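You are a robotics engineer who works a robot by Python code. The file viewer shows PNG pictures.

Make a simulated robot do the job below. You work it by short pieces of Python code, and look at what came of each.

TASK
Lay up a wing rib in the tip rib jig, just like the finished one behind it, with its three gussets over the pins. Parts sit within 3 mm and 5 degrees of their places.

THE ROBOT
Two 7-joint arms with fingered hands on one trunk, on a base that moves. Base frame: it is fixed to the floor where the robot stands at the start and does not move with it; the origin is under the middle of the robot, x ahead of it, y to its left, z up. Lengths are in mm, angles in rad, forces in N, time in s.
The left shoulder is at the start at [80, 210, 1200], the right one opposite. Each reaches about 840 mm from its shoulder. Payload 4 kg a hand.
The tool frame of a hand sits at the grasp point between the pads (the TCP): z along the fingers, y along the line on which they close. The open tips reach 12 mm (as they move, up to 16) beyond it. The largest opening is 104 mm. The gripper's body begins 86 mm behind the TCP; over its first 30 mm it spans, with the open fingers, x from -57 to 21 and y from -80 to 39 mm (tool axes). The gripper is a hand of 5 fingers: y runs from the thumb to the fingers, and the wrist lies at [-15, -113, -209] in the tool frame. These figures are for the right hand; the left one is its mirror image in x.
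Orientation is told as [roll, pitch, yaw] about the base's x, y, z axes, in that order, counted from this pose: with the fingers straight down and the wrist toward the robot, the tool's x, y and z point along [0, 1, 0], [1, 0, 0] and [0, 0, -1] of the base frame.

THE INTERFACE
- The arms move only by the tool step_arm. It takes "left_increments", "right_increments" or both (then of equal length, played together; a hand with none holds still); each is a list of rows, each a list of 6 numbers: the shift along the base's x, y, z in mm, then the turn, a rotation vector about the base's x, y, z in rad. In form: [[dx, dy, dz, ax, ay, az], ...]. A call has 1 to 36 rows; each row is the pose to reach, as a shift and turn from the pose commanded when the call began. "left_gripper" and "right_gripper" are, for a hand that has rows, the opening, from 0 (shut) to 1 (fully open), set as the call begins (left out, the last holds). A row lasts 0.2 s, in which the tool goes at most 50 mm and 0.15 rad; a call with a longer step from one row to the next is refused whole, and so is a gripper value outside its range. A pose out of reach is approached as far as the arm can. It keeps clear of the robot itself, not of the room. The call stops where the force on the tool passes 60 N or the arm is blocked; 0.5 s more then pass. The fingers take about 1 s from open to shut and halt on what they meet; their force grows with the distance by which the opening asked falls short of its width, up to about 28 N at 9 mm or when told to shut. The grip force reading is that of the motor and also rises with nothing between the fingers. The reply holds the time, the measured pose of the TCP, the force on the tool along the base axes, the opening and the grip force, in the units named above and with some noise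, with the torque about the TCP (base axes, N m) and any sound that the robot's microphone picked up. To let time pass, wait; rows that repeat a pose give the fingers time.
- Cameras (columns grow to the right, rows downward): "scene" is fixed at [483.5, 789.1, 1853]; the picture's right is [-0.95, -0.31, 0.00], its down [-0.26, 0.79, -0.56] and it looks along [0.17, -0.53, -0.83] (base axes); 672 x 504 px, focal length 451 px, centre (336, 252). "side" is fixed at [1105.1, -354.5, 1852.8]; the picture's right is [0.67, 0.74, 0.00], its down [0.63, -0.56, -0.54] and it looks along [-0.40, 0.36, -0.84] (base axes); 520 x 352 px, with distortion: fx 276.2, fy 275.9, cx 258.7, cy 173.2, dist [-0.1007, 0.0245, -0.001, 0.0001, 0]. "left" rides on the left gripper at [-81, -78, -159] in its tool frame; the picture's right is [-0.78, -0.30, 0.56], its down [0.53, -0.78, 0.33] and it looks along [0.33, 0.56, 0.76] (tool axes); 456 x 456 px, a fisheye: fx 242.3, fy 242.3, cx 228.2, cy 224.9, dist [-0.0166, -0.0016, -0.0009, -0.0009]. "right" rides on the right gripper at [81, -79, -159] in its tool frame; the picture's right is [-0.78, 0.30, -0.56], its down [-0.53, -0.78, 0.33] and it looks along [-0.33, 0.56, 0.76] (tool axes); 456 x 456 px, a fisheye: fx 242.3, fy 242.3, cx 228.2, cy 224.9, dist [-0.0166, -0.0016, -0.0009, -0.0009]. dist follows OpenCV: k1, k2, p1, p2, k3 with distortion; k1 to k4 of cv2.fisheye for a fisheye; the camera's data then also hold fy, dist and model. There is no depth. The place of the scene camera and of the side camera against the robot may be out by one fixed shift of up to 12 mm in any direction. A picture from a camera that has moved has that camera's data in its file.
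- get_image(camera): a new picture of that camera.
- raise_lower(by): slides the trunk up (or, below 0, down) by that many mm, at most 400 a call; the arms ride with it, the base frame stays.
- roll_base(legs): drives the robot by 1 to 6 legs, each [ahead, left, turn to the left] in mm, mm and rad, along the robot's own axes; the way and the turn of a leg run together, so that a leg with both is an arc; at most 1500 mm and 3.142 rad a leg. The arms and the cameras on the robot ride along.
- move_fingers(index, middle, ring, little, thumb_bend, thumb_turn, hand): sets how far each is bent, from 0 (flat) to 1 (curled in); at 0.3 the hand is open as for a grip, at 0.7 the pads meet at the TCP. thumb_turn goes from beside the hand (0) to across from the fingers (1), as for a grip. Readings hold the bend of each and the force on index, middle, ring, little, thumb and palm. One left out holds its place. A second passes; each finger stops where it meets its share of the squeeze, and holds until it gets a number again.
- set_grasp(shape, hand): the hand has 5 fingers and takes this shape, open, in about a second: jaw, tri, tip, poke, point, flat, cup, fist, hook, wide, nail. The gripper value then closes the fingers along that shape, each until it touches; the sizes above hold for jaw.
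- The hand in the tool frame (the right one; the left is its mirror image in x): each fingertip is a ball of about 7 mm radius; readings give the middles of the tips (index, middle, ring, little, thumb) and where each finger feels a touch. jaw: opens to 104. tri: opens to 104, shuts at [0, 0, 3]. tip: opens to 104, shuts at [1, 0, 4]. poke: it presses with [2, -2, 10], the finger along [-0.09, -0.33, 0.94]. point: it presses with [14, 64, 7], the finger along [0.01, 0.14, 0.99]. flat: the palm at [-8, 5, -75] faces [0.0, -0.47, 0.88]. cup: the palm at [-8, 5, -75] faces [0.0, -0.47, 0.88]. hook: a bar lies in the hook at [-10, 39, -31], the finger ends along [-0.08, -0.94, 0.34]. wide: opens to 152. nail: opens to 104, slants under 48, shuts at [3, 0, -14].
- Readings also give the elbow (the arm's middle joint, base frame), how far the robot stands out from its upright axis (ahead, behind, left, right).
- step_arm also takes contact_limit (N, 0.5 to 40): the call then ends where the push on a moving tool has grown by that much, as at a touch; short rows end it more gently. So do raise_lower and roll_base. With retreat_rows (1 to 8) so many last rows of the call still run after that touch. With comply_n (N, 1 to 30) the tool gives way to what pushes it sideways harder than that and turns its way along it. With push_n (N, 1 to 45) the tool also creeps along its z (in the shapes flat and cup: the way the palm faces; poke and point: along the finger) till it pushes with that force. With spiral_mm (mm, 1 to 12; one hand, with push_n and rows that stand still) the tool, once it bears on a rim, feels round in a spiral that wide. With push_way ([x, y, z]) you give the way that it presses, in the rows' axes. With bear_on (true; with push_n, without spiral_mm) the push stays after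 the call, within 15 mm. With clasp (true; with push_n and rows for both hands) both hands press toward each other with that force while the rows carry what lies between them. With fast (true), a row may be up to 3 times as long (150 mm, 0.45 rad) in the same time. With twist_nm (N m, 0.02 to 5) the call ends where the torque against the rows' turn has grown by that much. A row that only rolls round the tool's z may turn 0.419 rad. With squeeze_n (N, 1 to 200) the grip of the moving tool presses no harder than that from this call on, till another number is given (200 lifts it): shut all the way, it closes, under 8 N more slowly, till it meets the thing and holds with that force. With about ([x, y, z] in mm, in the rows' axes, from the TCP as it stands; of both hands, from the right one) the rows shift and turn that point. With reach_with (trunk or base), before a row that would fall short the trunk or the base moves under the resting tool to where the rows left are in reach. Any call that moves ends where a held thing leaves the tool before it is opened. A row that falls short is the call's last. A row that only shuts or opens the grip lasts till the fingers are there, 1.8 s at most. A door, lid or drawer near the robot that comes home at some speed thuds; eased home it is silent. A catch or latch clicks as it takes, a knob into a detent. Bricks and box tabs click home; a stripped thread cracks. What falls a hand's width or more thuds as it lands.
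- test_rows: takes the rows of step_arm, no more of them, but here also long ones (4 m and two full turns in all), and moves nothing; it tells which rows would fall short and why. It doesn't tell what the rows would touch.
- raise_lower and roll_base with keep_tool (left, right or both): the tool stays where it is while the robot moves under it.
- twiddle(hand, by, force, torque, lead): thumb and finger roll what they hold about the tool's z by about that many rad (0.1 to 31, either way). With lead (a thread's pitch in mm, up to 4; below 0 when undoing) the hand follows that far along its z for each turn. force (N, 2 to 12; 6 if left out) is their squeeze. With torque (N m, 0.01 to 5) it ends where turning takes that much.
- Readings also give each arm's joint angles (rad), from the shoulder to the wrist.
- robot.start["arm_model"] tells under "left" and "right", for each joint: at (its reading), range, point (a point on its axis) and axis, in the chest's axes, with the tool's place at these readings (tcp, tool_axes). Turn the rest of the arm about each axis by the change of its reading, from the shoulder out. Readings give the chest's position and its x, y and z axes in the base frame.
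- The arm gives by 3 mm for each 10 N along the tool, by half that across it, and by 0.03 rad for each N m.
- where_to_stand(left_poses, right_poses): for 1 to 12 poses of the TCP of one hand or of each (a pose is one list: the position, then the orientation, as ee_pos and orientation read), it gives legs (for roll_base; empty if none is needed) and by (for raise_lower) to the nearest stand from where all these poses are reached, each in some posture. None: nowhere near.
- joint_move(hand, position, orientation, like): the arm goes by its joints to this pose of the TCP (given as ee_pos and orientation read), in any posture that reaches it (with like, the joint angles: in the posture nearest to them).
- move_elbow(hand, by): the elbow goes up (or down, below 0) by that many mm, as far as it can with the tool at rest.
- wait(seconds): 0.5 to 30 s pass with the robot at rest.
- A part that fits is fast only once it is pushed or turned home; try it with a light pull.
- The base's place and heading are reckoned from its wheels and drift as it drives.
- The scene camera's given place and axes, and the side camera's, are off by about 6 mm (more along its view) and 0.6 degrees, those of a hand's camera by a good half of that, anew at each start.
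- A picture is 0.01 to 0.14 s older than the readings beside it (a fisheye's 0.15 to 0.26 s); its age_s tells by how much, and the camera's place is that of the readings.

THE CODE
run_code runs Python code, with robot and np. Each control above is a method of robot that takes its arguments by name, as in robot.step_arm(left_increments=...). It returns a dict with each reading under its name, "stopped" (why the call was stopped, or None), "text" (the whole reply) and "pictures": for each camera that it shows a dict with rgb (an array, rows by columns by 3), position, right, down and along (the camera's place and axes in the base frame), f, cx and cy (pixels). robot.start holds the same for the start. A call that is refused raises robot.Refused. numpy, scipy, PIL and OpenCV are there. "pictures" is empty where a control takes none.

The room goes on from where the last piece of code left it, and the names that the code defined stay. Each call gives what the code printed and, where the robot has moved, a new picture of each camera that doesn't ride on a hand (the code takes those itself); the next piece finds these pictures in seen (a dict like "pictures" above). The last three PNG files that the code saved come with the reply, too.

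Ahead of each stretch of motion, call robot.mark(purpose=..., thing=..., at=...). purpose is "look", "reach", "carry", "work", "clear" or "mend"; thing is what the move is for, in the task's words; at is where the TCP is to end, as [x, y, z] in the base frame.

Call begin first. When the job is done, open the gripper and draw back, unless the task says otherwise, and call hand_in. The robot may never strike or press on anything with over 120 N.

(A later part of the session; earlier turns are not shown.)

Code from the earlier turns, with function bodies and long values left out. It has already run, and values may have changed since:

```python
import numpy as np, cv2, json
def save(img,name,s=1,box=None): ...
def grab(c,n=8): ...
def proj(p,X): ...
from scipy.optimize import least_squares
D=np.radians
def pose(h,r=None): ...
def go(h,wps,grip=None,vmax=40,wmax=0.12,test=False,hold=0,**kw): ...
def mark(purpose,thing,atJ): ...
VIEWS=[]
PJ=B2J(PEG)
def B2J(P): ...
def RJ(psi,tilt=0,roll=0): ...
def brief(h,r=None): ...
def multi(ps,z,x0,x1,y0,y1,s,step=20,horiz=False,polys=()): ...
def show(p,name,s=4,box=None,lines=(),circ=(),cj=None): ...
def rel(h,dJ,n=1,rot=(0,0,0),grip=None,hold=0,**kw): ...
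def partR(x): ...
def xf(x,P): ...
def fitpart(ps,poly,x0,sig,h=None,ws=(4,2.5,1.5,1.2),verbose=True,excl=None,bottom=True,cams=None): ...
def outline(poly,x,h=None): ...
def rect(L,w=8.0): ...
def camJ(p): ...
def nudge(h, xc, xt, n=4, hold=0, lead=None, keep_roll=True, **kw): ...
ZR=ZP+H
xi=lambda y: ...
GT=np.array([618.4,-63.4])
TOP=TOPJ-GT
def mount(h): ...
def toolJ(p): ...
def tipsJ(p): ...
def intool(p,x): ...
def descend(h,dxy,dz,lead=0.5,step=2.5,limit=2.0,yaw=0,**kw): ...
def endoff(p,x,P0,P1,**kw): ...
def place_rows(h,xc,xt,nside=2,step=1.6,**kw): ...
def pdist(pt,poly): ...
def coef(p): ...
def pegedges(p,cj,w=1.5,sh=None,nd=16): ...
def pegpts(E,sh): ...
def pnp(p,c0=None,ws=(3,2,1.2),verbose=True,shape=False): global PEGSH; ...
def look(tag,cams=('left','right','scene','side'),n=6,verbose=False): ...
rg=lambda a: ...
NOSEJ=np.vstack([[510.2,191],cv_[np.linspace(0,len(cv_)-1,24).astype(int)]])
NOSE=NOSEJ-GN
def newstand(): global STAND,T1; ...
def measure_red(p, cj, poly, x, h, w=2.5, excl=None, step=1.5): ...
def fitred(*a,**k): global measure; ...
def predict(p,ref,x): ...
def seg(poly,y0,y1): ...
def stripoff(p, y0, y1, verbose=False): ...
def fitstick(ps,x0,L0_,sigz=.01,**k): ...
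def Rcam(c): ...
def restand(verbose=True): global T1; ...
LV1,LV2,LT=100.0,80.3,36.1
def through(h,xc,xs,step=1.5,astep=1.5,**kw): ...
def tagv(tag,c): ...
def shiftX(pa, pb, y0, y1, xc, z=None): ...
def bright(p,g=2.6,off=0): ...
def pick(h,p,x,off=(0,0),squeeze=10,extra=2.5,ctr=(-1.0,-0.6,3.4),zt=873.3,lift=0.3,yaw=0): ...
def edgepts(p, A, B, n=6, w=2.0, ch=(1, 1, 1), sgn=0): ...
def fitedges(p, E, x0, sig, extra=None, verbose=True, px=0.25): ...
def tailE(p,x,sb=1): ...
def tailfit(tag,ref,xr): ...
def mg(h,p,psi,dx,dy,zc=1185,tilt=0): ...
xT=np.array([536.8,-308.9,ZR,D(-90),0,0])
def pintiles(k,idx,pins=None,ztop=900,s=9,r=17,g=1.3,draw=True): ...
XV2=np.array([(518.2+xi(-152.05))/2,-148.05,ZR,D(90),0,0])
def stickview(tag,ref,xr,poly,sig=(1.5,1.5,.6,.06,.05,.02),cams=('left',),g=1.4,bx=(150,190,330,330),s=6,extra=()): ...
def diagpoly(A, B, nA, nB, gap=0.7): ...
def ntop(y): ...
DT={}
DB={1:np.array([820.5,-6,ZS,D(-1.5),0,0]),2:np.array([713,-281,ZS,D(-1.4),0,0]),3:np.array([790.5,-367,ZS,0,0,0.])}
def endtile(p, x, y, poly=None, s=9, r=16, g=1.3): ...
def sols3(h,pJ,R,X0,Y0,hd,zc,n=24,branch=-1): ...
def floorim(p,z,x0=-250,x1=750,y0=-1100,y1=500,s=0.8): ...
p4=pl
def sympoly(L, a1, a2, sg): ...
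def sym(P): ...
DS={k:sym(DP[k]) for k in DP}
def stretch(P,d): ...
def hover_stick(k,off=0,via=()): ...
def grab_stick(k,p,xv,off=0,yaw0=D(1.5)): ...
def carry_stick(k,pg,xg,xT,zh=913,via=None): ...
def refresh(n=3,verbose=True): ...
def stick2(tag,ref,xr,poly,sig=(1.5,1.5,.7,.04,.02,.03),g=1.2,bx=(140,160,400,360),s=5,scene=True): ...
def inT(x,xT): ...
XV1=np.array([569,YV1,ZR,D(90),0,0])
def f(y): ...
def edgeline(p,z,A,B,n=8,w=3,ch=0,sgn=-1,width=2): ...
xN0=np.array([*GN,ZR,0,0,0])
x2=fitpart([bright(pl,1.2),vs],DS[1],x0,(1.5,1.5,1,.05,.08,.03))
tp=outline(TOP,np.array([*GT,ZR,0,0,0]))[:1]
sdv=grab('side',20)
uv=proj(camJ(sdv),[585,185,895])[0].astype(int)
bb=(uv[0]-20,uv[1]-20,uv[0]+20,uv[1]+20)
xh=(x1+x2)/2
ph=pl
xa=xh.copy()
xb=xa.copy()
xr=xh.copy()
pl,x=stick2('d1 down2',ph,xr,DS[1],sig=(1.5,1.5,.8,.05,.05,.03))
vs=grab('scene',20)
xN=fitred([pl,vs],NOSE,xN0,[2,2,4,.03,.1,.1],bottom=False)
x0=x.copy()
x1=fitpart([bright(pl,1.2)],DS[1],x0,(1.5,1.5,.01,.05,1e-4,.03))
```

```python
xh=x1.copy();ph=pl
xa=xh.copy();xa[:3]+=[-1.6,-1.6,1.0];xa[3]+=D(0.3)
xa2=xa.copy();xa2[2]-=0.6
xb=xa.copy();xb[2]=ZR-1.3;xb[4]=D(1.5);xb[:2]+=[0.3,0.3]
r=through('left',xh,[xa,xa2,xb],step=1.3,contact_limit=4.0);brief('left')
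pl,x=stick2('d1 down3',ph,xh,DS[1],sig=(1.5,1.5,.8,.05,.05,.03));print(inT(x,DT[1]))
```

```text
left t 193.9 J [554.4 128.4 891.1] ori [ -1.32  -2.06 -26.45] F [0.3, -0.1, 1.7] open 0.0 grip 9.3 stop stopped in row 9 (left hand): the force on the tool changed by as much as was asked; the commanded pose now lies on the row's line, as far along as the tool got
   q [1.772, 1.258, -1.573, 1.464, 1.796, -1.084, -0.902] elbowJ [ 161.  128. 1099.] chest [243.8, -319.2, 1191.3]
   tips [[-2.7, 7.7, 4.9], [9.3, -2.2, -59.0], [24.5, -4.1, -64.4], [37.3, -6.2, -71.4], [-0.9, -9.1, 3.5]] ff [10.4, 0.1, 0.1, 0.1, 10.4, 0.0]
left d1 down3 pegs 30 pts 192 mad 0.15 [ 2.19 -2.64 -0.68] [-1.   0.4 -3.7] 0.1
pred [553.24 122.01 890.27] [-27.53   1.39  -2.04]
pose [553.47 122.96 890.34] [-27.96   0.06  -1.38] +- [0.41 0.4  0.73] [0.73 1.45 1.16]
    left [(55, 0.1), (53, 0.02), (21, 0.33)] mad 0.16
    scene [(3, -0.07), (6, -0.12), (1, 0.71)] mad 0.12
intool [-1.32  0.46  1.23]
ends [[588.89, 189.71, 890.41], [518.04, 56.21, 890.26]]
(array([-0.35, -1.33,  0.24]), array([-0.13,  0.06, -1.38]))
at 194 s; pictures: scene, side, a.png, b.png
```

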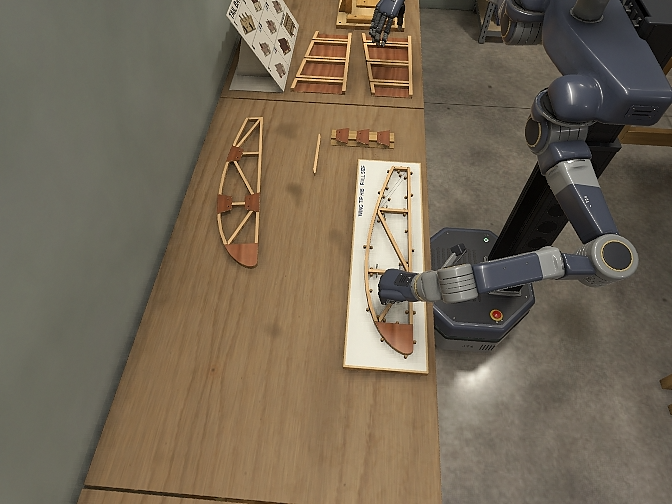

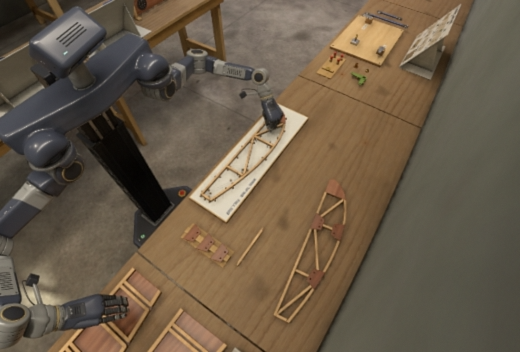

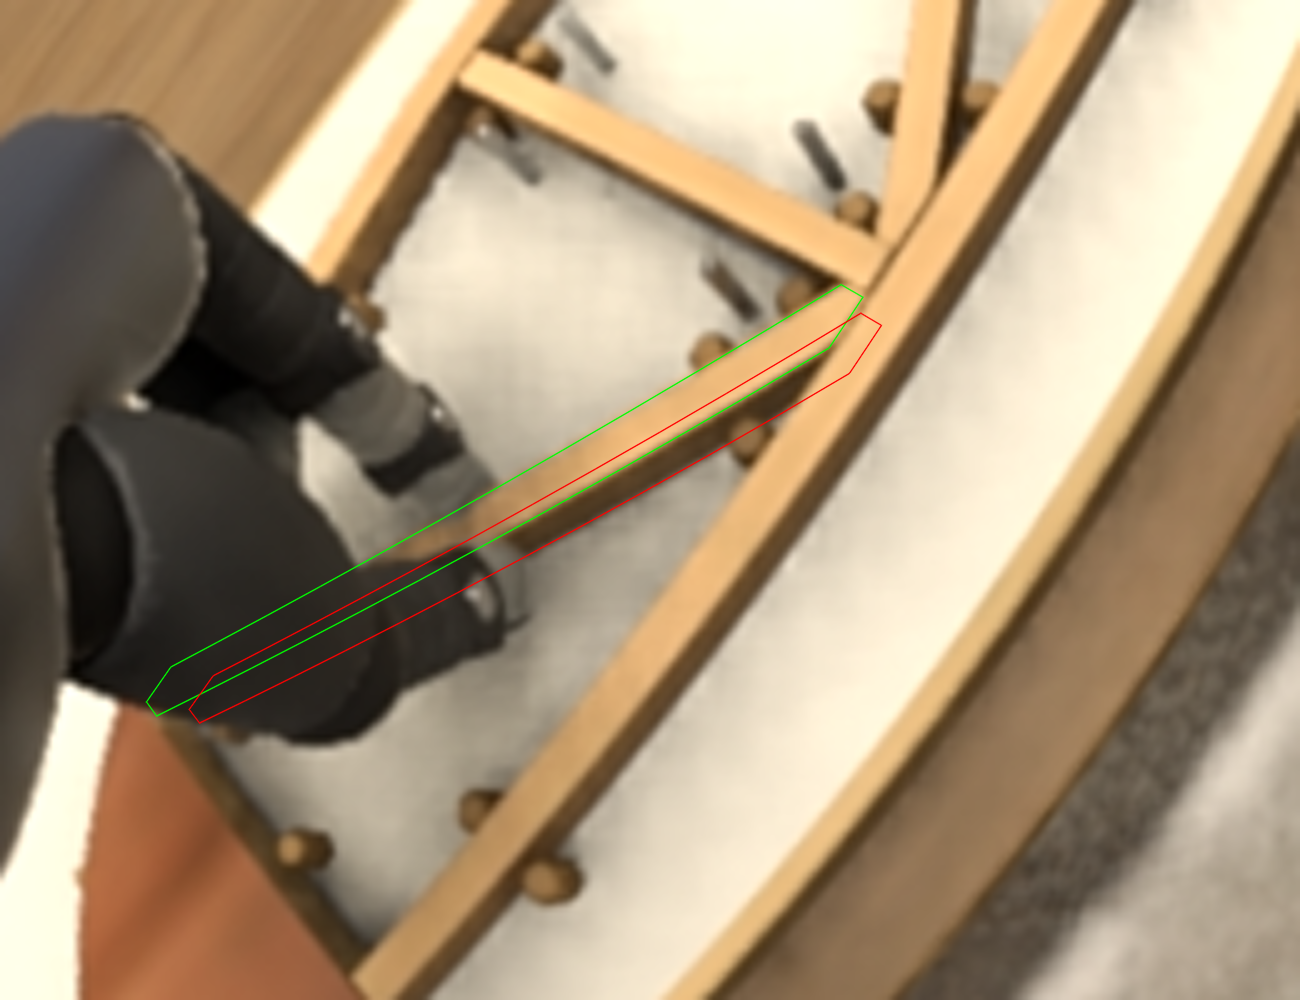

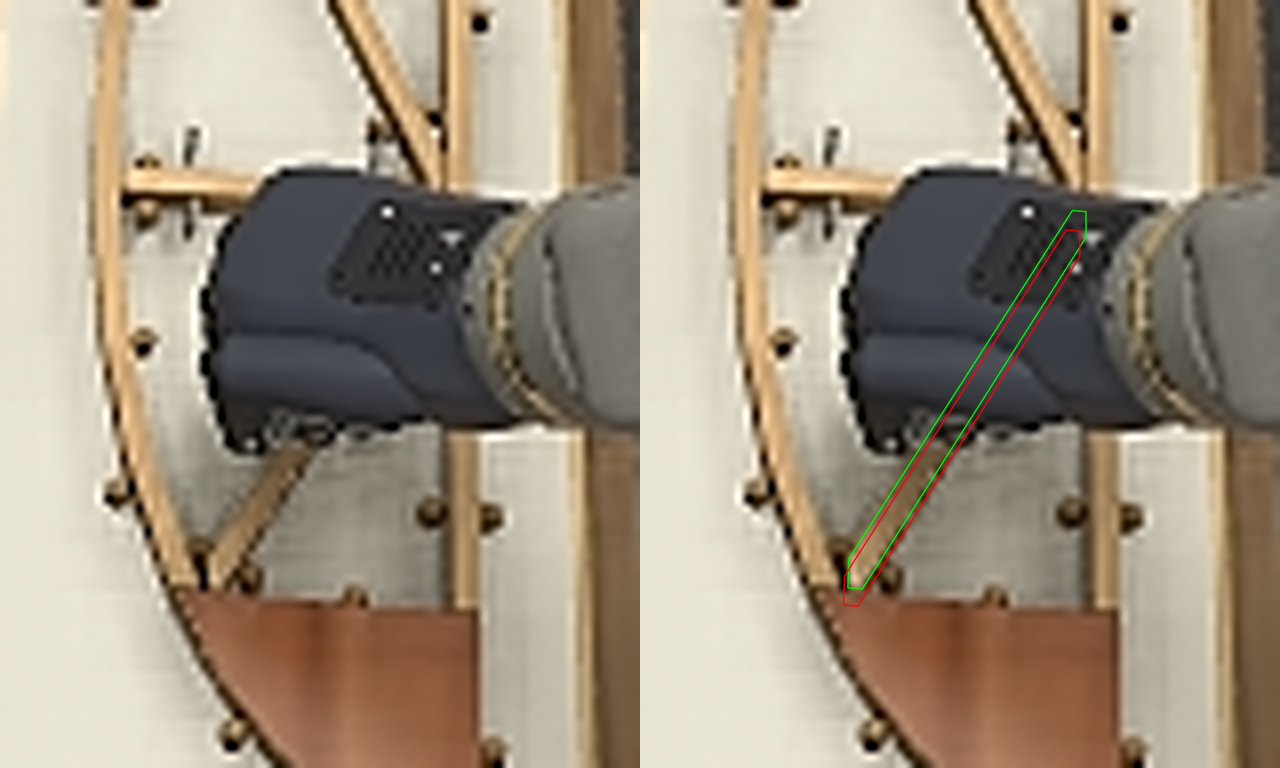

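```python
for off in range(-36,25,4):
    o=[]
    for lat in (12.8,17,-12.8,-17):
        q=xf(DT[3],[[lat,off,0]])[0];dp=np.linalg.norm(PJ[:,:2]-q[:2],axis=1).min()-3.5-8.5
        ds=min((xi(q[1])-q[0])*0.965,q[0]-517.5)-8.5;o.append(round(float(min(dp,ds)),1))
    print(off,o)
xV2=fitpart([VIEWS[-1] if VIEWS[-1]['cam']=='left' else pl,tagv('d2 down','left')][1:],rect(LV2),XV2,[.3,2,.01,.02,1e-4,1e-4],bottom=False)
xTL=fitpart([p4,tagv('tail released','left')],rect(LT),xT,[2,2,.01,.1,1e-4,1e-4])
print(stripoff(p4,-310,-270),stripoff(p4,-200,-160),stripoff(tagv('d2 down','left'),-200,-160))
```

```text
-36 [7.6, 3.5, 4.7, 1.0]
-32 [6.8, 2.7, 6.6, 2.9]
-28 [6.0, 1.9, 8.5, 4.8]
-24 [5.2, 1.1, 10.4, 6.7]
-20 [4.4, 0.3, 12.3, 8.6]
-16 [3.6, -0.5, 14.1, 10.4]
-12 [2.8, -1.4, 16.0, 12.3]
-8 [1.5, -2.2, 17.9, 14.2]
-4 [-2.3, -3.0, 18.5, 16.1]
0 [-5.9, -6.9, 17.5, 15.8]
4 [-8.4, -10.7, 17.1, 15.3]
8 [-7.4, -9.0, 17.2, 15.5]
12 [-4.2, -6.5, 14.2, 15.2]
16 [-3.3, -7.4, 10.3, 11.5]
20 [-4.2, -8.3, 6.4, 7.8]
24 [-5.1, -9.2, 2.5, 4.3]
pose [ 558.85 -147.97  890.1 ] [90.06  0.    0.  ] +- [0.17 0.07 0.01] [0.15 0.01 0.01]
    left [(86, -0.23), (73, -0.2), (0, None)] mad 0.24
pose [ 536.68 -309.59  890.1 ] [-90.29   0.     0.  ] +- [0.53 0.18 0.01] [1.08 0.01 0.01]
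    left [(20, -0.07), (20, 0.06), (6, -0.46)] mad 0.13
    left [(0, None), (0, None), (1, -1.04)] mad 1.04
[(np.float64(0.47), 14), (np.float64(0.26), 41)] [(np.float64(0.53), 14), (np.float64(0.78), 26)] [(np.float64(-0.05), 39), (np.float64(0.05), 70)]
at 194 s; pictures: none, as the robot has not moved
```

```python
mark('clear','front diagonal',[562,118,945])
r=rel('left',[0,0,0],1,grip=0.18)
p0,R0_=pose('left');pj=B2J(p0)
x=DB[3].copy();c=xf(x,[[0,-17,0]])[0];R=RJ(np.degrees(x[3]))
mark('reach','rear diagonal',[c[0],c[1],873])
wp=[(pj+[0,0,20],R0_,9),(pj+[12,-20,58],RJ(-24),24),(np.r_[c[:2]+[-12,24],932],R,44),(np.r_[c[:2],903],R,16)]
r=go('left',wp,grip=0.21,hold=2);brief('left')
v=look('d3 hover',cams=('left','scene'),n=16,verbose=True);pl=v['left'];vs=v['scene']
xv=fitpart([pl],DS[3],x,[4,4,.01,.03,1e-4,1e-4],ws=(6,4,2.5,1.5,1.2))
save(show(pl,None,2,lines=outline(DS[3],xv)),'a.png')
fitpart([vs],DS[1],DT[1],[2,2,.01,.03,1e-4,1e-4])
save(multi([vs],ZR,490,660,-340,300,2.4,step=50,polys=[xf(DT[k],np.c_[DS[k],np.zeros(6)]) for k in (1,2)]),'b.png')
```

```text
left t 201.1 J [ 790.1 -384.6  900.8] ori [ 0.17  0.06 -0.15] F [0.4, 0.4, -0.7] open 22.6 grip 0.1 stop None
   q [0.073, 1.379, -1.573, 1.072, 0.817, -1.164, 1.15] elbowJ [ 533. -107. 1137.] chest [245.8, -320.2, 1192.0]
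   tips [[0.5, 18.1, 3.6], [8.5, -3.7, -47.9], [24.7, -7.3, -55.4], [36.8, -9.3, -62.4], [0.0, -18.8, 3.2]] ff [0.1, 0.0, 0.0, 0.0, 0.1, 0.1]
few pegs
pose [ 791.64 -367.28  872.  ] [-0.29 -0.   -0.  ] +- [0.13 0.56 0.01] [0.14 0.01 0.01]
    left [(66, 0.13), (55, 0.1), (48, 0.19)] mad 0.13
pose [555.01 123.72 890.1 ] [-27.77   0.    -0.  ] +- [0.78 1.46 0.01] [0.41 0.01 0.01]
    scene [(36, 0.0), (35, -0.0), (0, None)] mad 0.09
at 201 s; pictures: scene, side, a.png, b.png
```

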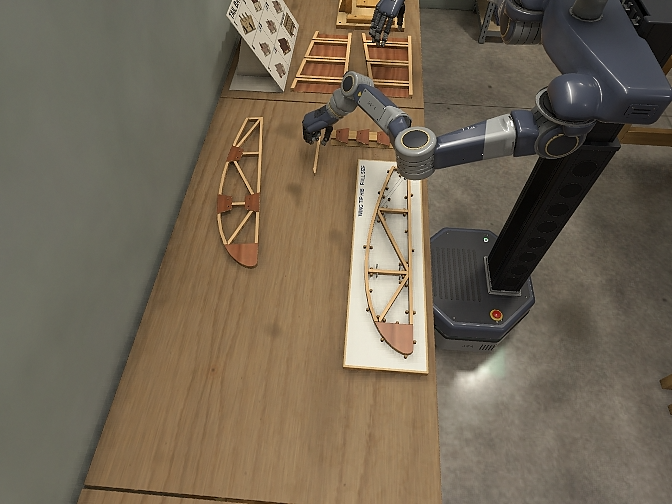

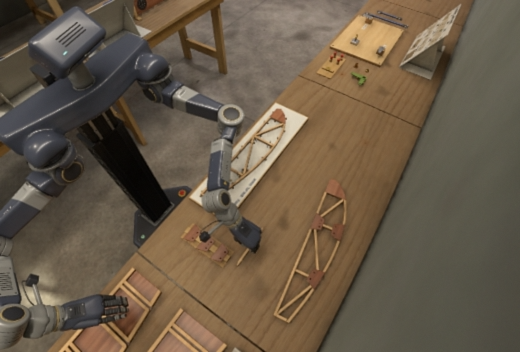

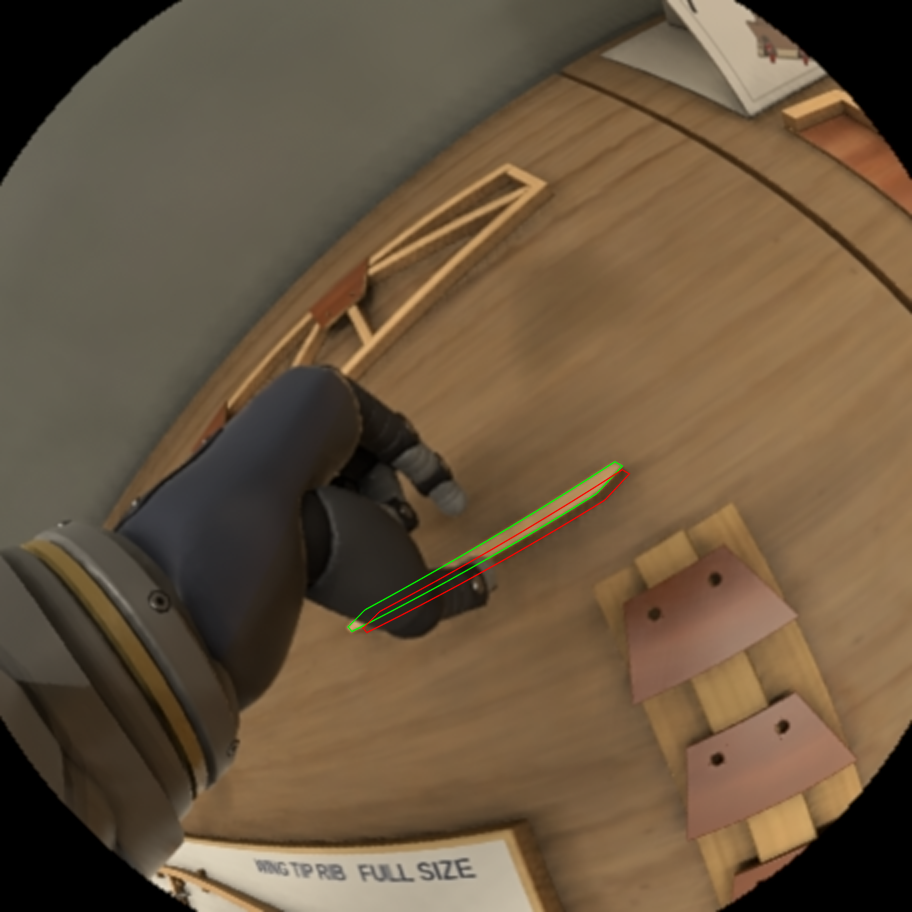

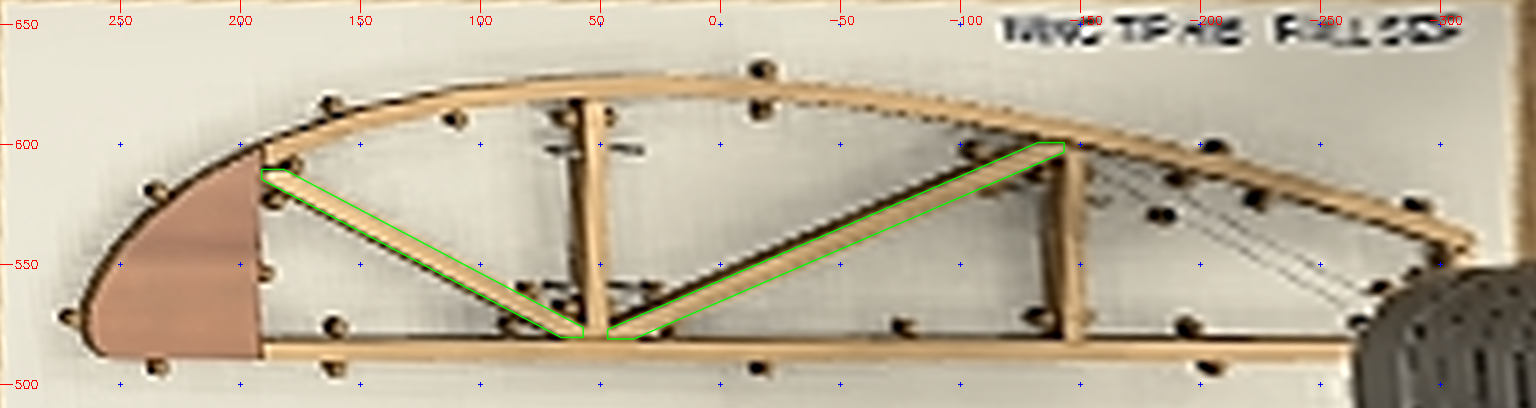

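```python
pv=pl;pg,xg=grab_stick(3,pl,xv,off=-17)
save(endtile(pg,xg,-80,DS[3],s=16,r=14,g=1.2),'c.png')
```

```text
[ 790.3 -384.4  902.6] [  1.1   0.6 -27.2] -0.1
left t 202.6 J [ 792.4 -385.5  873.2] ori [ 0.17 -0.06 -0.27] F [-0.2, 1.1, 2.6] open 22.8 grip 0.2 stop None
   q [0.058, 1.347, -1.611, 1.031, 0.799, -1.108, 1.173] elbowJ [ 530. -112. 1123.] chest [246.4, -320.8, 1189.5]
   tips [[0.2, 17.2, 4.1], [8.5, -3.7, -47.9], [24.7, -7.3, -55.4], [36.8, -9.3, -62.4], [0.0, -18.8, 3.2]] ff [2.7, 0.0, 0.0, 0.0, 0.0, 0.0]
left t 204.5 J [ 791.9 -386.1  873.8] ori [ 0.17 -0.06 -0.27] F [0.1, -0.5, 3.7] open 0.4 grip 9.2 stop None
   q [0.056, 1.347, -1.611, 1.03, 0.799, -1.108, 1.173] elbowJ [ 530. -112. 1123.] chest [246.1, -320.9, 1189.5]
   tips [[-2.4, 6.7, 4.6], [7.9, -3.8, -54.3], [25.2, -7.2, -61.9], [35.3, -7.1, -67.9], [0.0, -10.0, 3.8]] ff [14.7, 0.0, 0.1, 0.0, 10.5, 0.1]
few pegs
[ 793.125 -386.417  874.35 ]
pose [ 797.86 -368.78  872.  ] [-10.22  -0.    -0.  ] +- [0.22 0.4  0.01] [0.21 0.01 0.01]
    left [(55, 0.02), (43, -0.03), (27, 0.93)] mad 0.08
(array([17.641,  4.679,  2.418]), array([[-0.174,  0.985,  0.004],
       [ 0.985,  0.174,  0.001],
       [-0.   ,  0.004, -1.   ]]))
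at 205 s; pictures: scene, side, a.png, c.png
```

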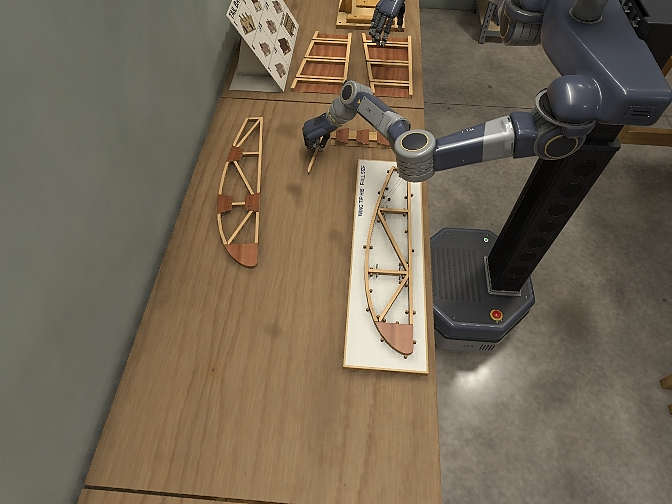

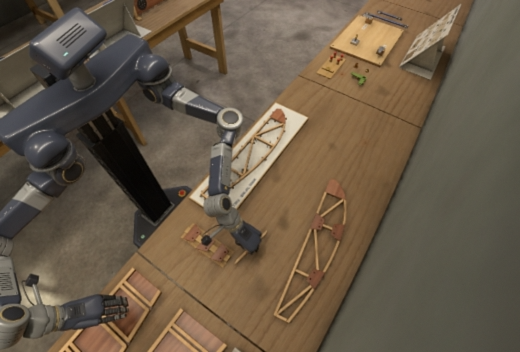

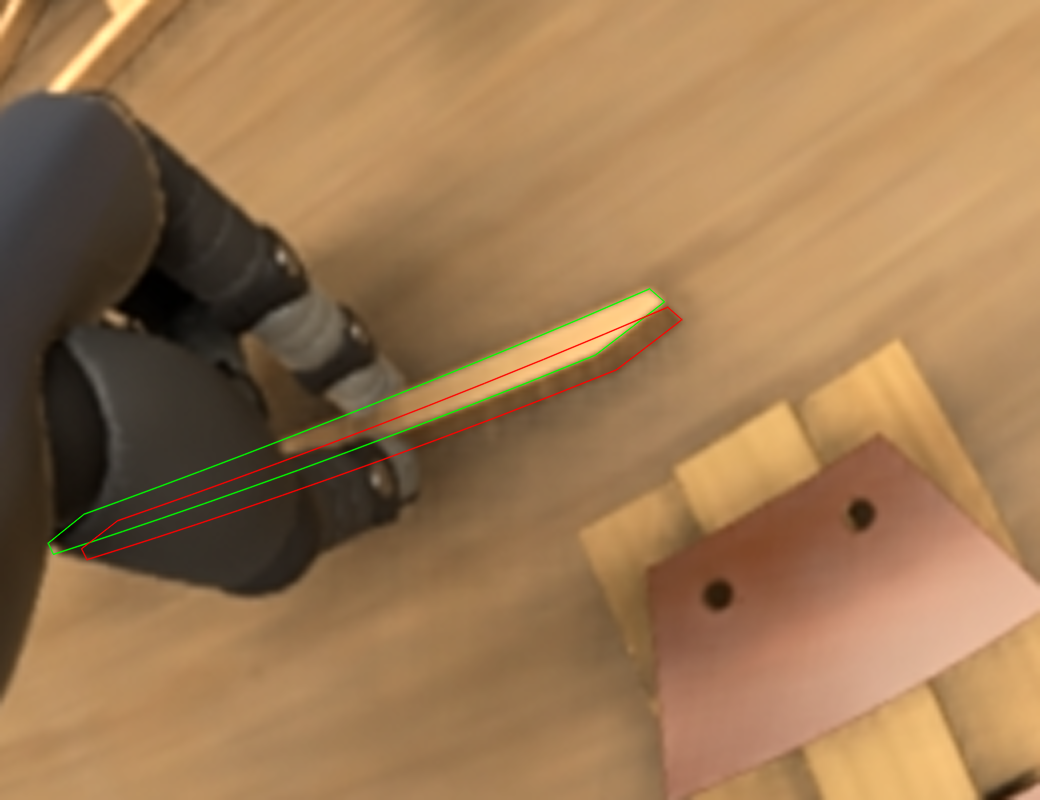

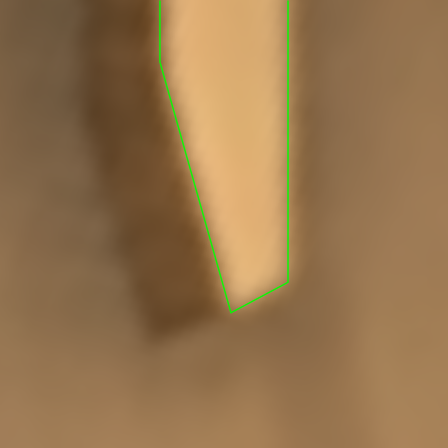

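```python
x0=xg.copy();x0[2]=873.2;x0[:3]=xf(x0,[[-0.5,-0.1,0]])[0]
xg=fitpart([bright(pg,1.3)],DS[3],x0,[3,3,.01,.1,1e-4,.03],ws=(2.5,1.5,1.2));print(intool(pg,xg)[0])
DT[3][:3]=xf(DT[3],[[-0.05,-0.25,0]])[0];print(DT[3][:2])
xt=DT[3].copy();xt[3]-=D(3)
mark('carry','rear diagonal',[551,-243,891])
carry_stick(3,pg,xg,xt,zh=921)
pl,x=stick2('d3 hover jig',pg,xg,DS[3],sig=(2,2,1.2,.06,.03,.03));print(inT(x,DT[3]))
```

```text
pose [ 797.43 -368.95  873.2 ] [-10.31  -0.     1.74] +- [0.21 0.38 0.01] [0.19 0.01 1.15]
    left [(56, 0.02), (43, -0.02), (32, 0.48)] mad 0.1
[17.479  4.243  1.218]
[ 558.807 -228.622]
left t 208.1 J [ 548.  -242.6  920.4] ori [ -0.29  -1.55 -21.18] F [0.3, -0.4, -0.1] open 0.4 grip 9.2 stop None
   q [0.995, 1.393, -1.822, 2.278, 0.681, -1.133, 1.101] elbowJ [ 382.  110. 1143.] chest [245.3, -319.3, 1191.2]
   tips [[-1.7, 7.8, 5.7], [8.3, -3.2, -57.5], [24.9, -4.8, -64.9], [37.4, -5.2, -70.1], [-1.4, -9.6, 2.6]] ff [9.8, 0.1, 0.0, 0.0, 9.9, 0.0]
left d3 hover jig pegs 22 pts 151 mad 0.13 [ 1.17 -1.23 -0.54] [-0.4 -0.3 -3.1] 0.04
pred [ 557.86 -229.23  920.21] [-31.17  -0.23   0.17]
pose [ 557.59 -230.34  920.03] [-29.33  -0.44   0.12] +- [0.62 0.55 1.1 ] [0.74 1.5  1.42]
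    left [(18, -0.01), (27, -0.1), (17, -0.08)] mad 0.51
    scene [(6, 0.1), (6, -0.04), (0, None)] mad 0.39
intool [16.35  4.38  1.4 ]
ends [[599.49, -155.76, 919.37], [515.68, -304.92, 920.69]]
(array([-0.27, -2.09, 29.93]), array([-1.24, -0.44,  0.12]))
at 208 s; pictures: scene, side, a.png, b.png
```

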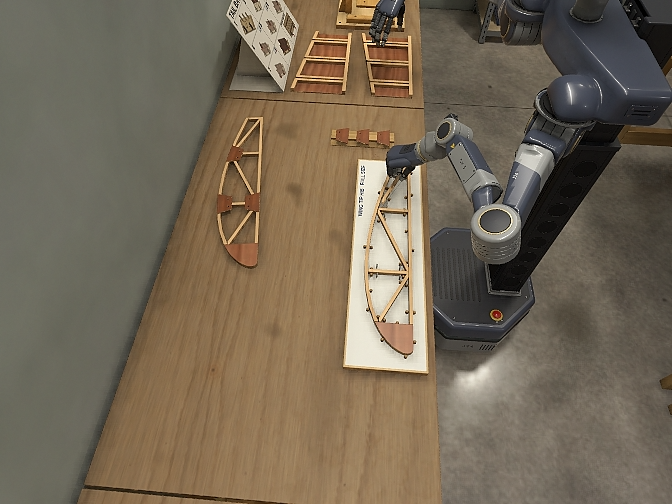

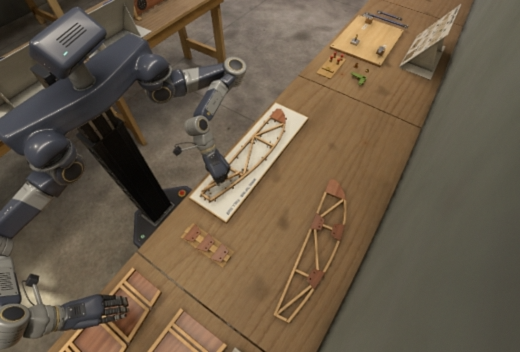

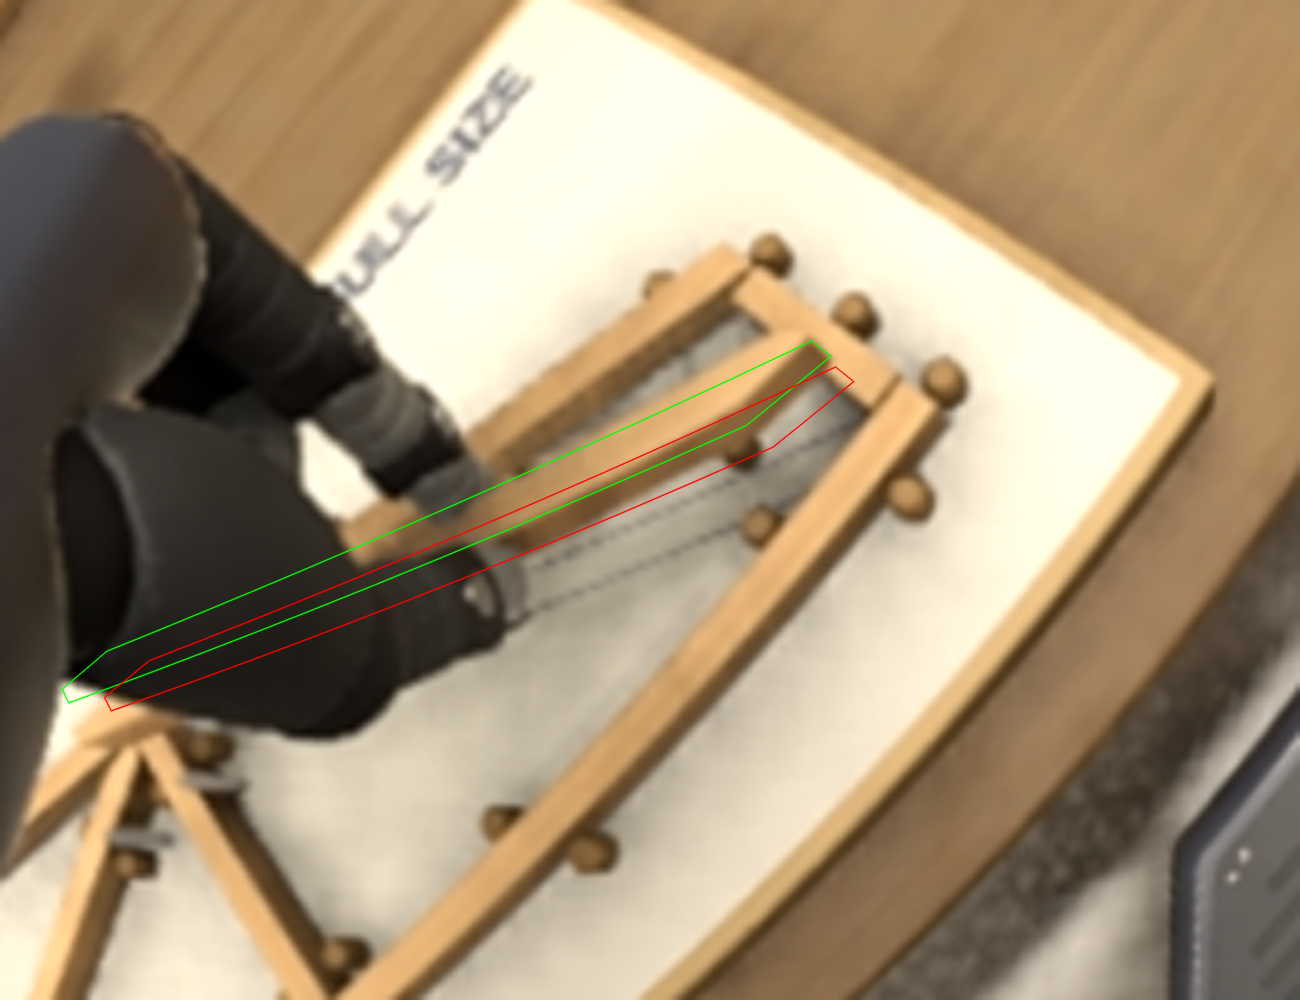

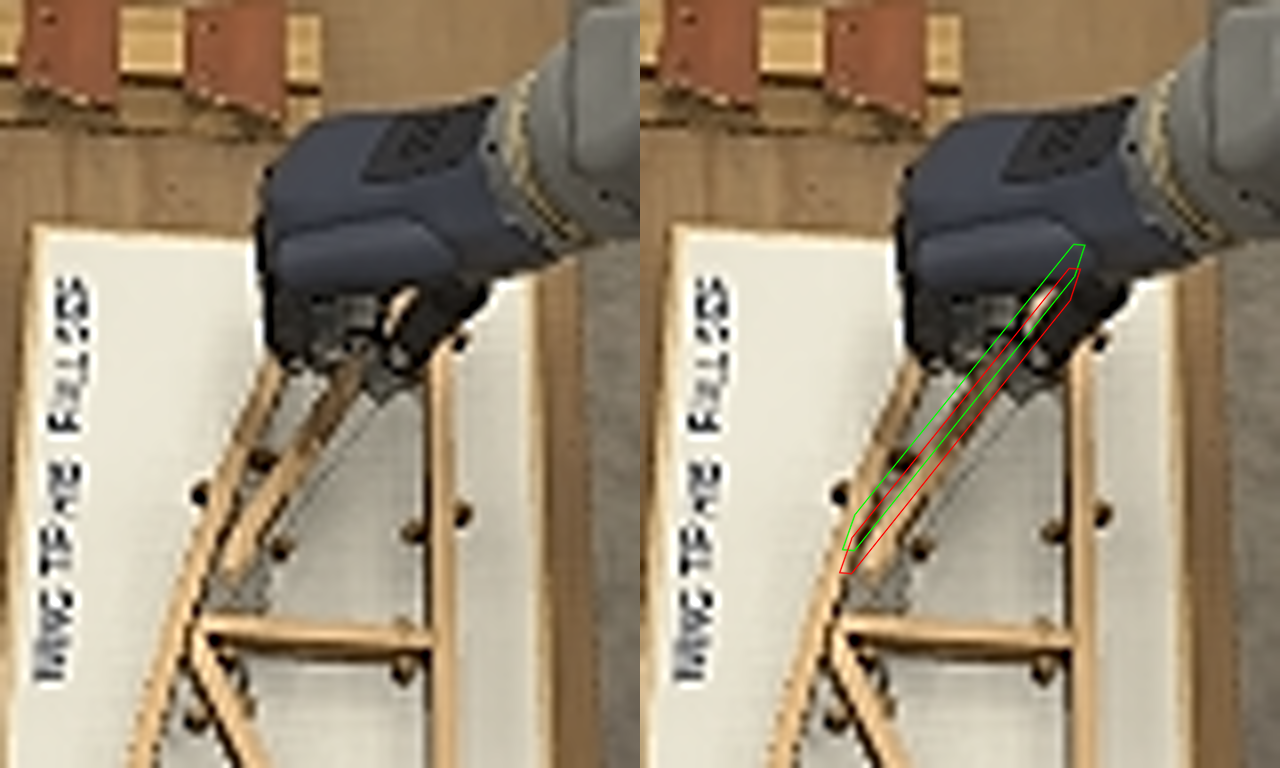

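```python
vs=grab('scene',14);xp=predict(pl,pg,xg);cl=camJ(pl);cs=camJ(vs)
uvs=proj(cs,x[:3])[0].astype(int);b=(uvs[0]-40,uvs[1]-48)
tipL=np.array([140,160])+(np.array([808,338])+.5)/5-.5;farL=np.array([140,160])+(np.array([68,735])+.5)/5-.5;farS=np.array(b)+(np.array([224,578])+.5)/8-.5
def f(y):
    xx=np.r_[y,0];return np.r_[proj(cl,xf(xx,[[0.44,-85.55,0]]))[0]-tipL,(proj(cl,xf(xx,[[-0.44,85.55,0]]))[0]-farL)/2,proj(cs,xf(xx,[[-0.44,85.55,0]]))[0]-farS,(xf(xx,[[0,-18,0]])[0]-xf(xp,[[0,-18,0]])[0])/1.0]
s_=least_squares(f,xp[:5]);x0=np.r_[s_.x,0];print(x0[:3],np.degrees(x0[3:]),s_.fun.round(1))
x=fitpart([bright(pl,1.2),vs],DS[3],x0,(2,2,1.2,.06,.06,.05));print(intool(pl,x)[0],inT(x,DT[3]),xf(x,[[0,85.5,-12],[0,-85.5,-12]]))
save(show(bright(pl,1.2),None,5,box=(140,160,400,360),lines=outline(DS[3],x)),'a.png')
bb=(uvs[0]-40,uvs[1]-48,uvs[0]+40,uvs[1]+48);save(np.hstack([show(vs,None,8,box=bb),show(vs,None,8,box=bb,lines=outline(DS[3],x))]),'b.png')
print('tail +Y',edgeline(pl,ZR,(520,-305),(526,-305),3,w=2.5,ch=0,sgn=-1,width=1).tolist())
print('bot inner',edgeline(pl,ZR,(518,-270),(518,-300),4,w=2.5,ch=0,sgn=-1,width=1).tolist())
print('V2 -Y',edgeline(pl,ZR,(545,-152),(594,-152),6,w=2.5,ch=0,sgn=1,width=1).tolist())
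pd=tagv('d2 down','left')
print('top inner',[(round(e[0]-xi(e[1]),2),e[1],e[2]) for e in edgeline(pd,ZR,(xi(-175),-175),(xi(-154),-154),5,w=2.5,ch=0,sgn=-1,width=1)])
print('V2 -Y',edgeline(pd,ZR,(570,-152),(597,-152),5,w=2.5,ch=0,sgn=1,width=1).tolist())
print(xf(DT[3],np.c_[DS[3],np.zeros(6)]).round(2))
```

```text
[ 555.845 -227.568  919.364] [-25.018  -2.065   0.   ] [-0.  -0.3  0.4 -0.2 -0.1 -1.1 -0.3  0.8 -0.3]
pose [ 555.99 -227.9   919.19] [-25.04  -1.72  -1.02] +- [0.56 0.42 0.97] [0.38 0.71 1.06]
    left [(51, 0.01), (58, 0.03), (49, -0.03)] mad 0.11
    scene [(10, 0.11), (12, -0.06), (1, 0.2)] mad 0.12
[18.051  1.986  2.169] (array([-2.83, -0.69, 29.09]), array([ 3.05, -1.72, -1.02])) [[ 592.201 -150.892  904.629]
 [ 519.854 -305.748  909.76 ]]
tail +Y [[520.0, -304.9, 74.8], [523.0, -304.9, 67.7], [526.0, -304.9, 61.5]]
bot inner [[516.9, -270.0, 16.9], [517.5, -280.0, 69.1], [517.4, -290.0, 37.8], [517.6, -300.0, 58.2]]
V2 -Y [[545.0, -152.8, 43.8], [554.8, -152.9, 41.9], [564.6, -152.7, 46.9], [574.4, -152.4, 54.4], [584.2, -152.7, 48.9], [594.0, -151.9, 30.8]]
top inner [(np.float64(-0.1), np.float64(-174.98), np.float64(76.2)), (np.float64(-0.24), np.float64(-169.71), np.float64(74.7)), (np.float64(-0.26), np.float64(-164.46), np.float64(99.2)), (np.float64(-0.04), np.float64(-159.25), np.float64(86.2)), (np.float64(-0.2), np.float64(-153.96), np.float64(82.9))]
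V2 -Y [[570.0, -151.8, 85.5], [576.75, -151.9, 73.9], [583.5, -152.2, 97.2], [590.25, -151.9, 92.5], [597.0, -152.0, 91.0]]
[[ 522.95 -304.3   890.1 ]
 [ 595.24 -168.86  890.1 ]
 [ 598.71 -152.95  890.1 ]
 [ 594.67 -152.95  890.1 ]
 [ 522.37 -288.39  890.1 ]
 [ 518.91 -304.3   890.1 ]]
at 208 s; pictures: a.png, b.png
```

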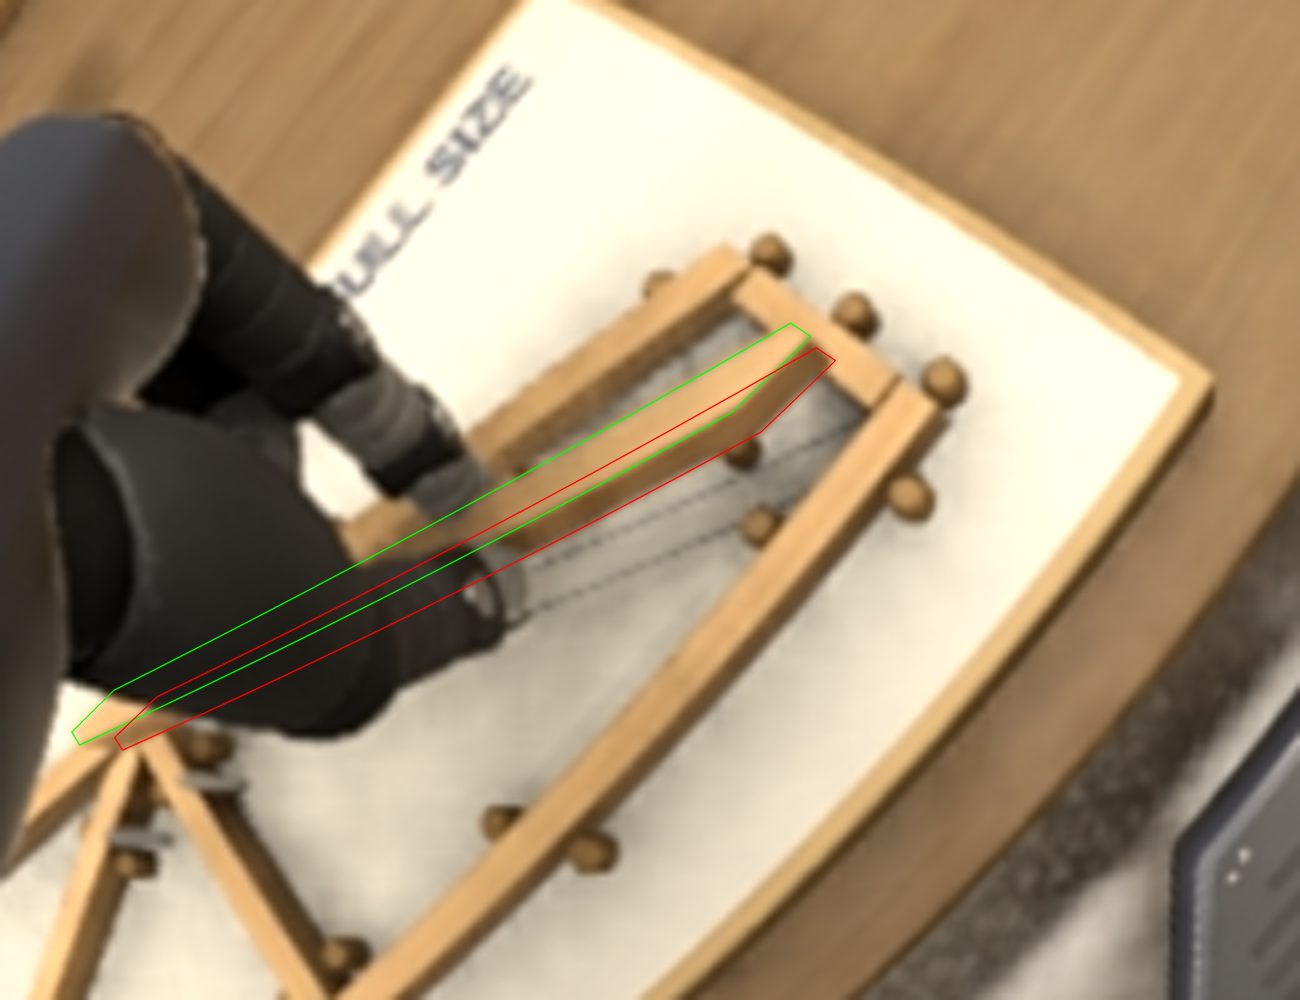

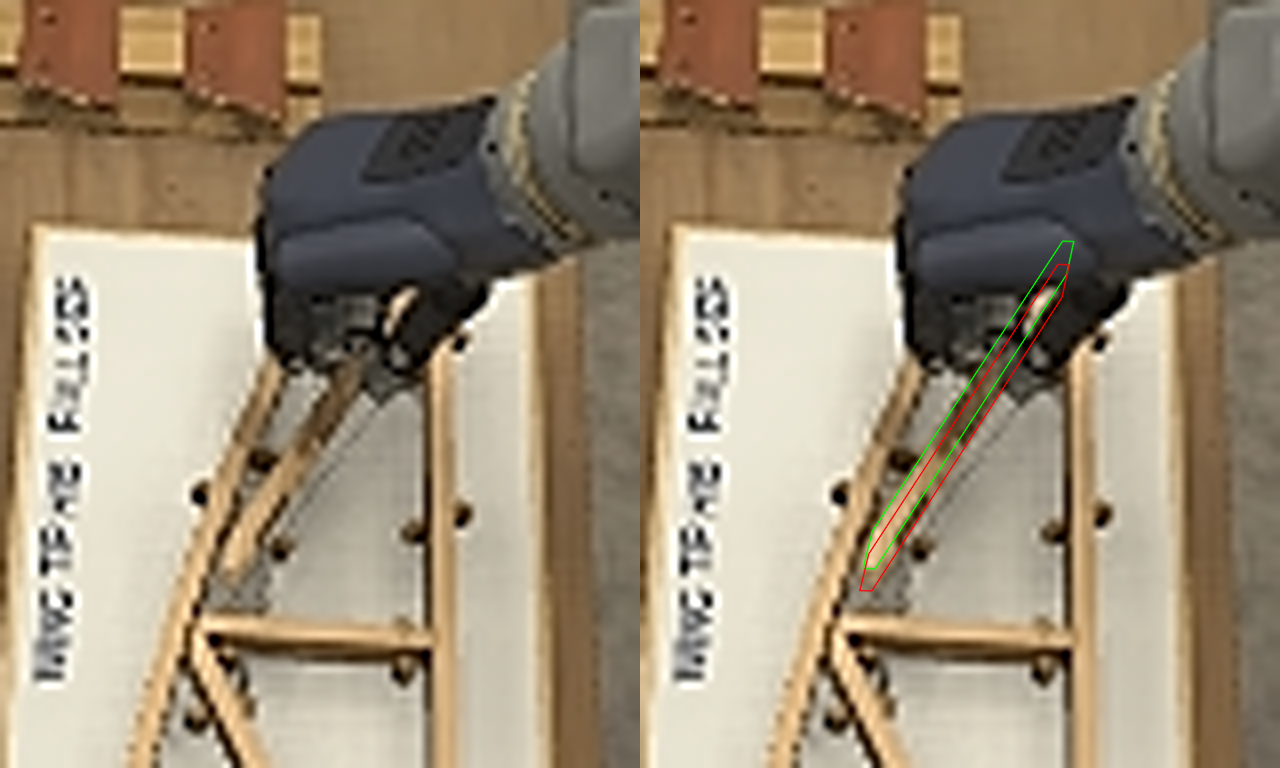

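```python
DT[3][:3]=xf(DT[3],[[-0.05,-0.05,0]])[0];DT[3][3]+=D(0.05)
ph=pl;xh=x.copy();xt=DT[3].copy();xt[2]=904.6;xt[4]=D(-0.2)
r=nudge('left',xh,xt,n=5,hold=2,lead=0.6);brief('left')
pl,x=stick2('d3 low',ph,xh,DS[3],sig=(1.5,1.5,.8,.05,.03,.03));print(inT(x,DT[3]),xf(x,np.c_[DS[3],np.full(6,-12)]).round(2))
save(np.hstack([endtile(pl,x,-80,DS[3],s=16,r=14,g=1.1),endtile(pl,x,80,DS[3],s=16,r=14,g=1.1)]),'c.png')
```

```text
left t 209.6 J [ 550.  -241.2  905.1] ori [  1.32  -2.06 -24.33] F [-0.2, -0.7, -0.6] open 0.4 grip 9.0 stop None
   q [1.004, 1.367, -1.888, 2.257, 0.611, -1.08, 1.058] elbowJ [ 383.  113. 1138.] chest [245.4, -319.3, 1191.2]
   tips [[-1.7, 7.8, 5.7], [8.3, -3.2, -57.5], [24.9, -4.8, -64.9], [37.4, -5.2, -70.1], [-1.4, -9.6, 2.6]] ff [9.9, 0.0, 0.0, 0.0, 9.9, 0.1]
left d3 low pegs 21 pts 133 mad 0.13 [ 1.17 -1.06  0.01] [-0.8  0.8 -1.9] 0.09
pred [ 558.39 -228.72  904.37] [-28.26  -0.12  -1.41]
pose [ 558.31 -228.77  904.31] [-27.93   0.23  -1.05] +- [0.48 0.47 0.71] [0.35 0.62 1.42]
    left [(50, -0.09), (59, -0.01), (3, 0.0)] mad 0.12
    scene [(14, -0.08), (11, 0.03), (0, None)] mad 0.13
intool [17.95  1.94  2.21]
ends [[598.38, -153.19, 904.66], [518.24, -304.36, 903.96]]
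(array([-0.31, -0.32, 14.21]), array([ 0.11,  0.23, -1.05])) [[ 522.88 -304.61  892.05]
 [ 594.8  -168.97  892.67]
 [ 598.22 -153.05  892.65]
 [ 594.18 -153.06  892.58]
 [ 522.27 -288.7   891.96]
 [ 518.85 -304.62  891.97]]
at 210 s; pictures: scene, side, a.png, b.png, c.png
```

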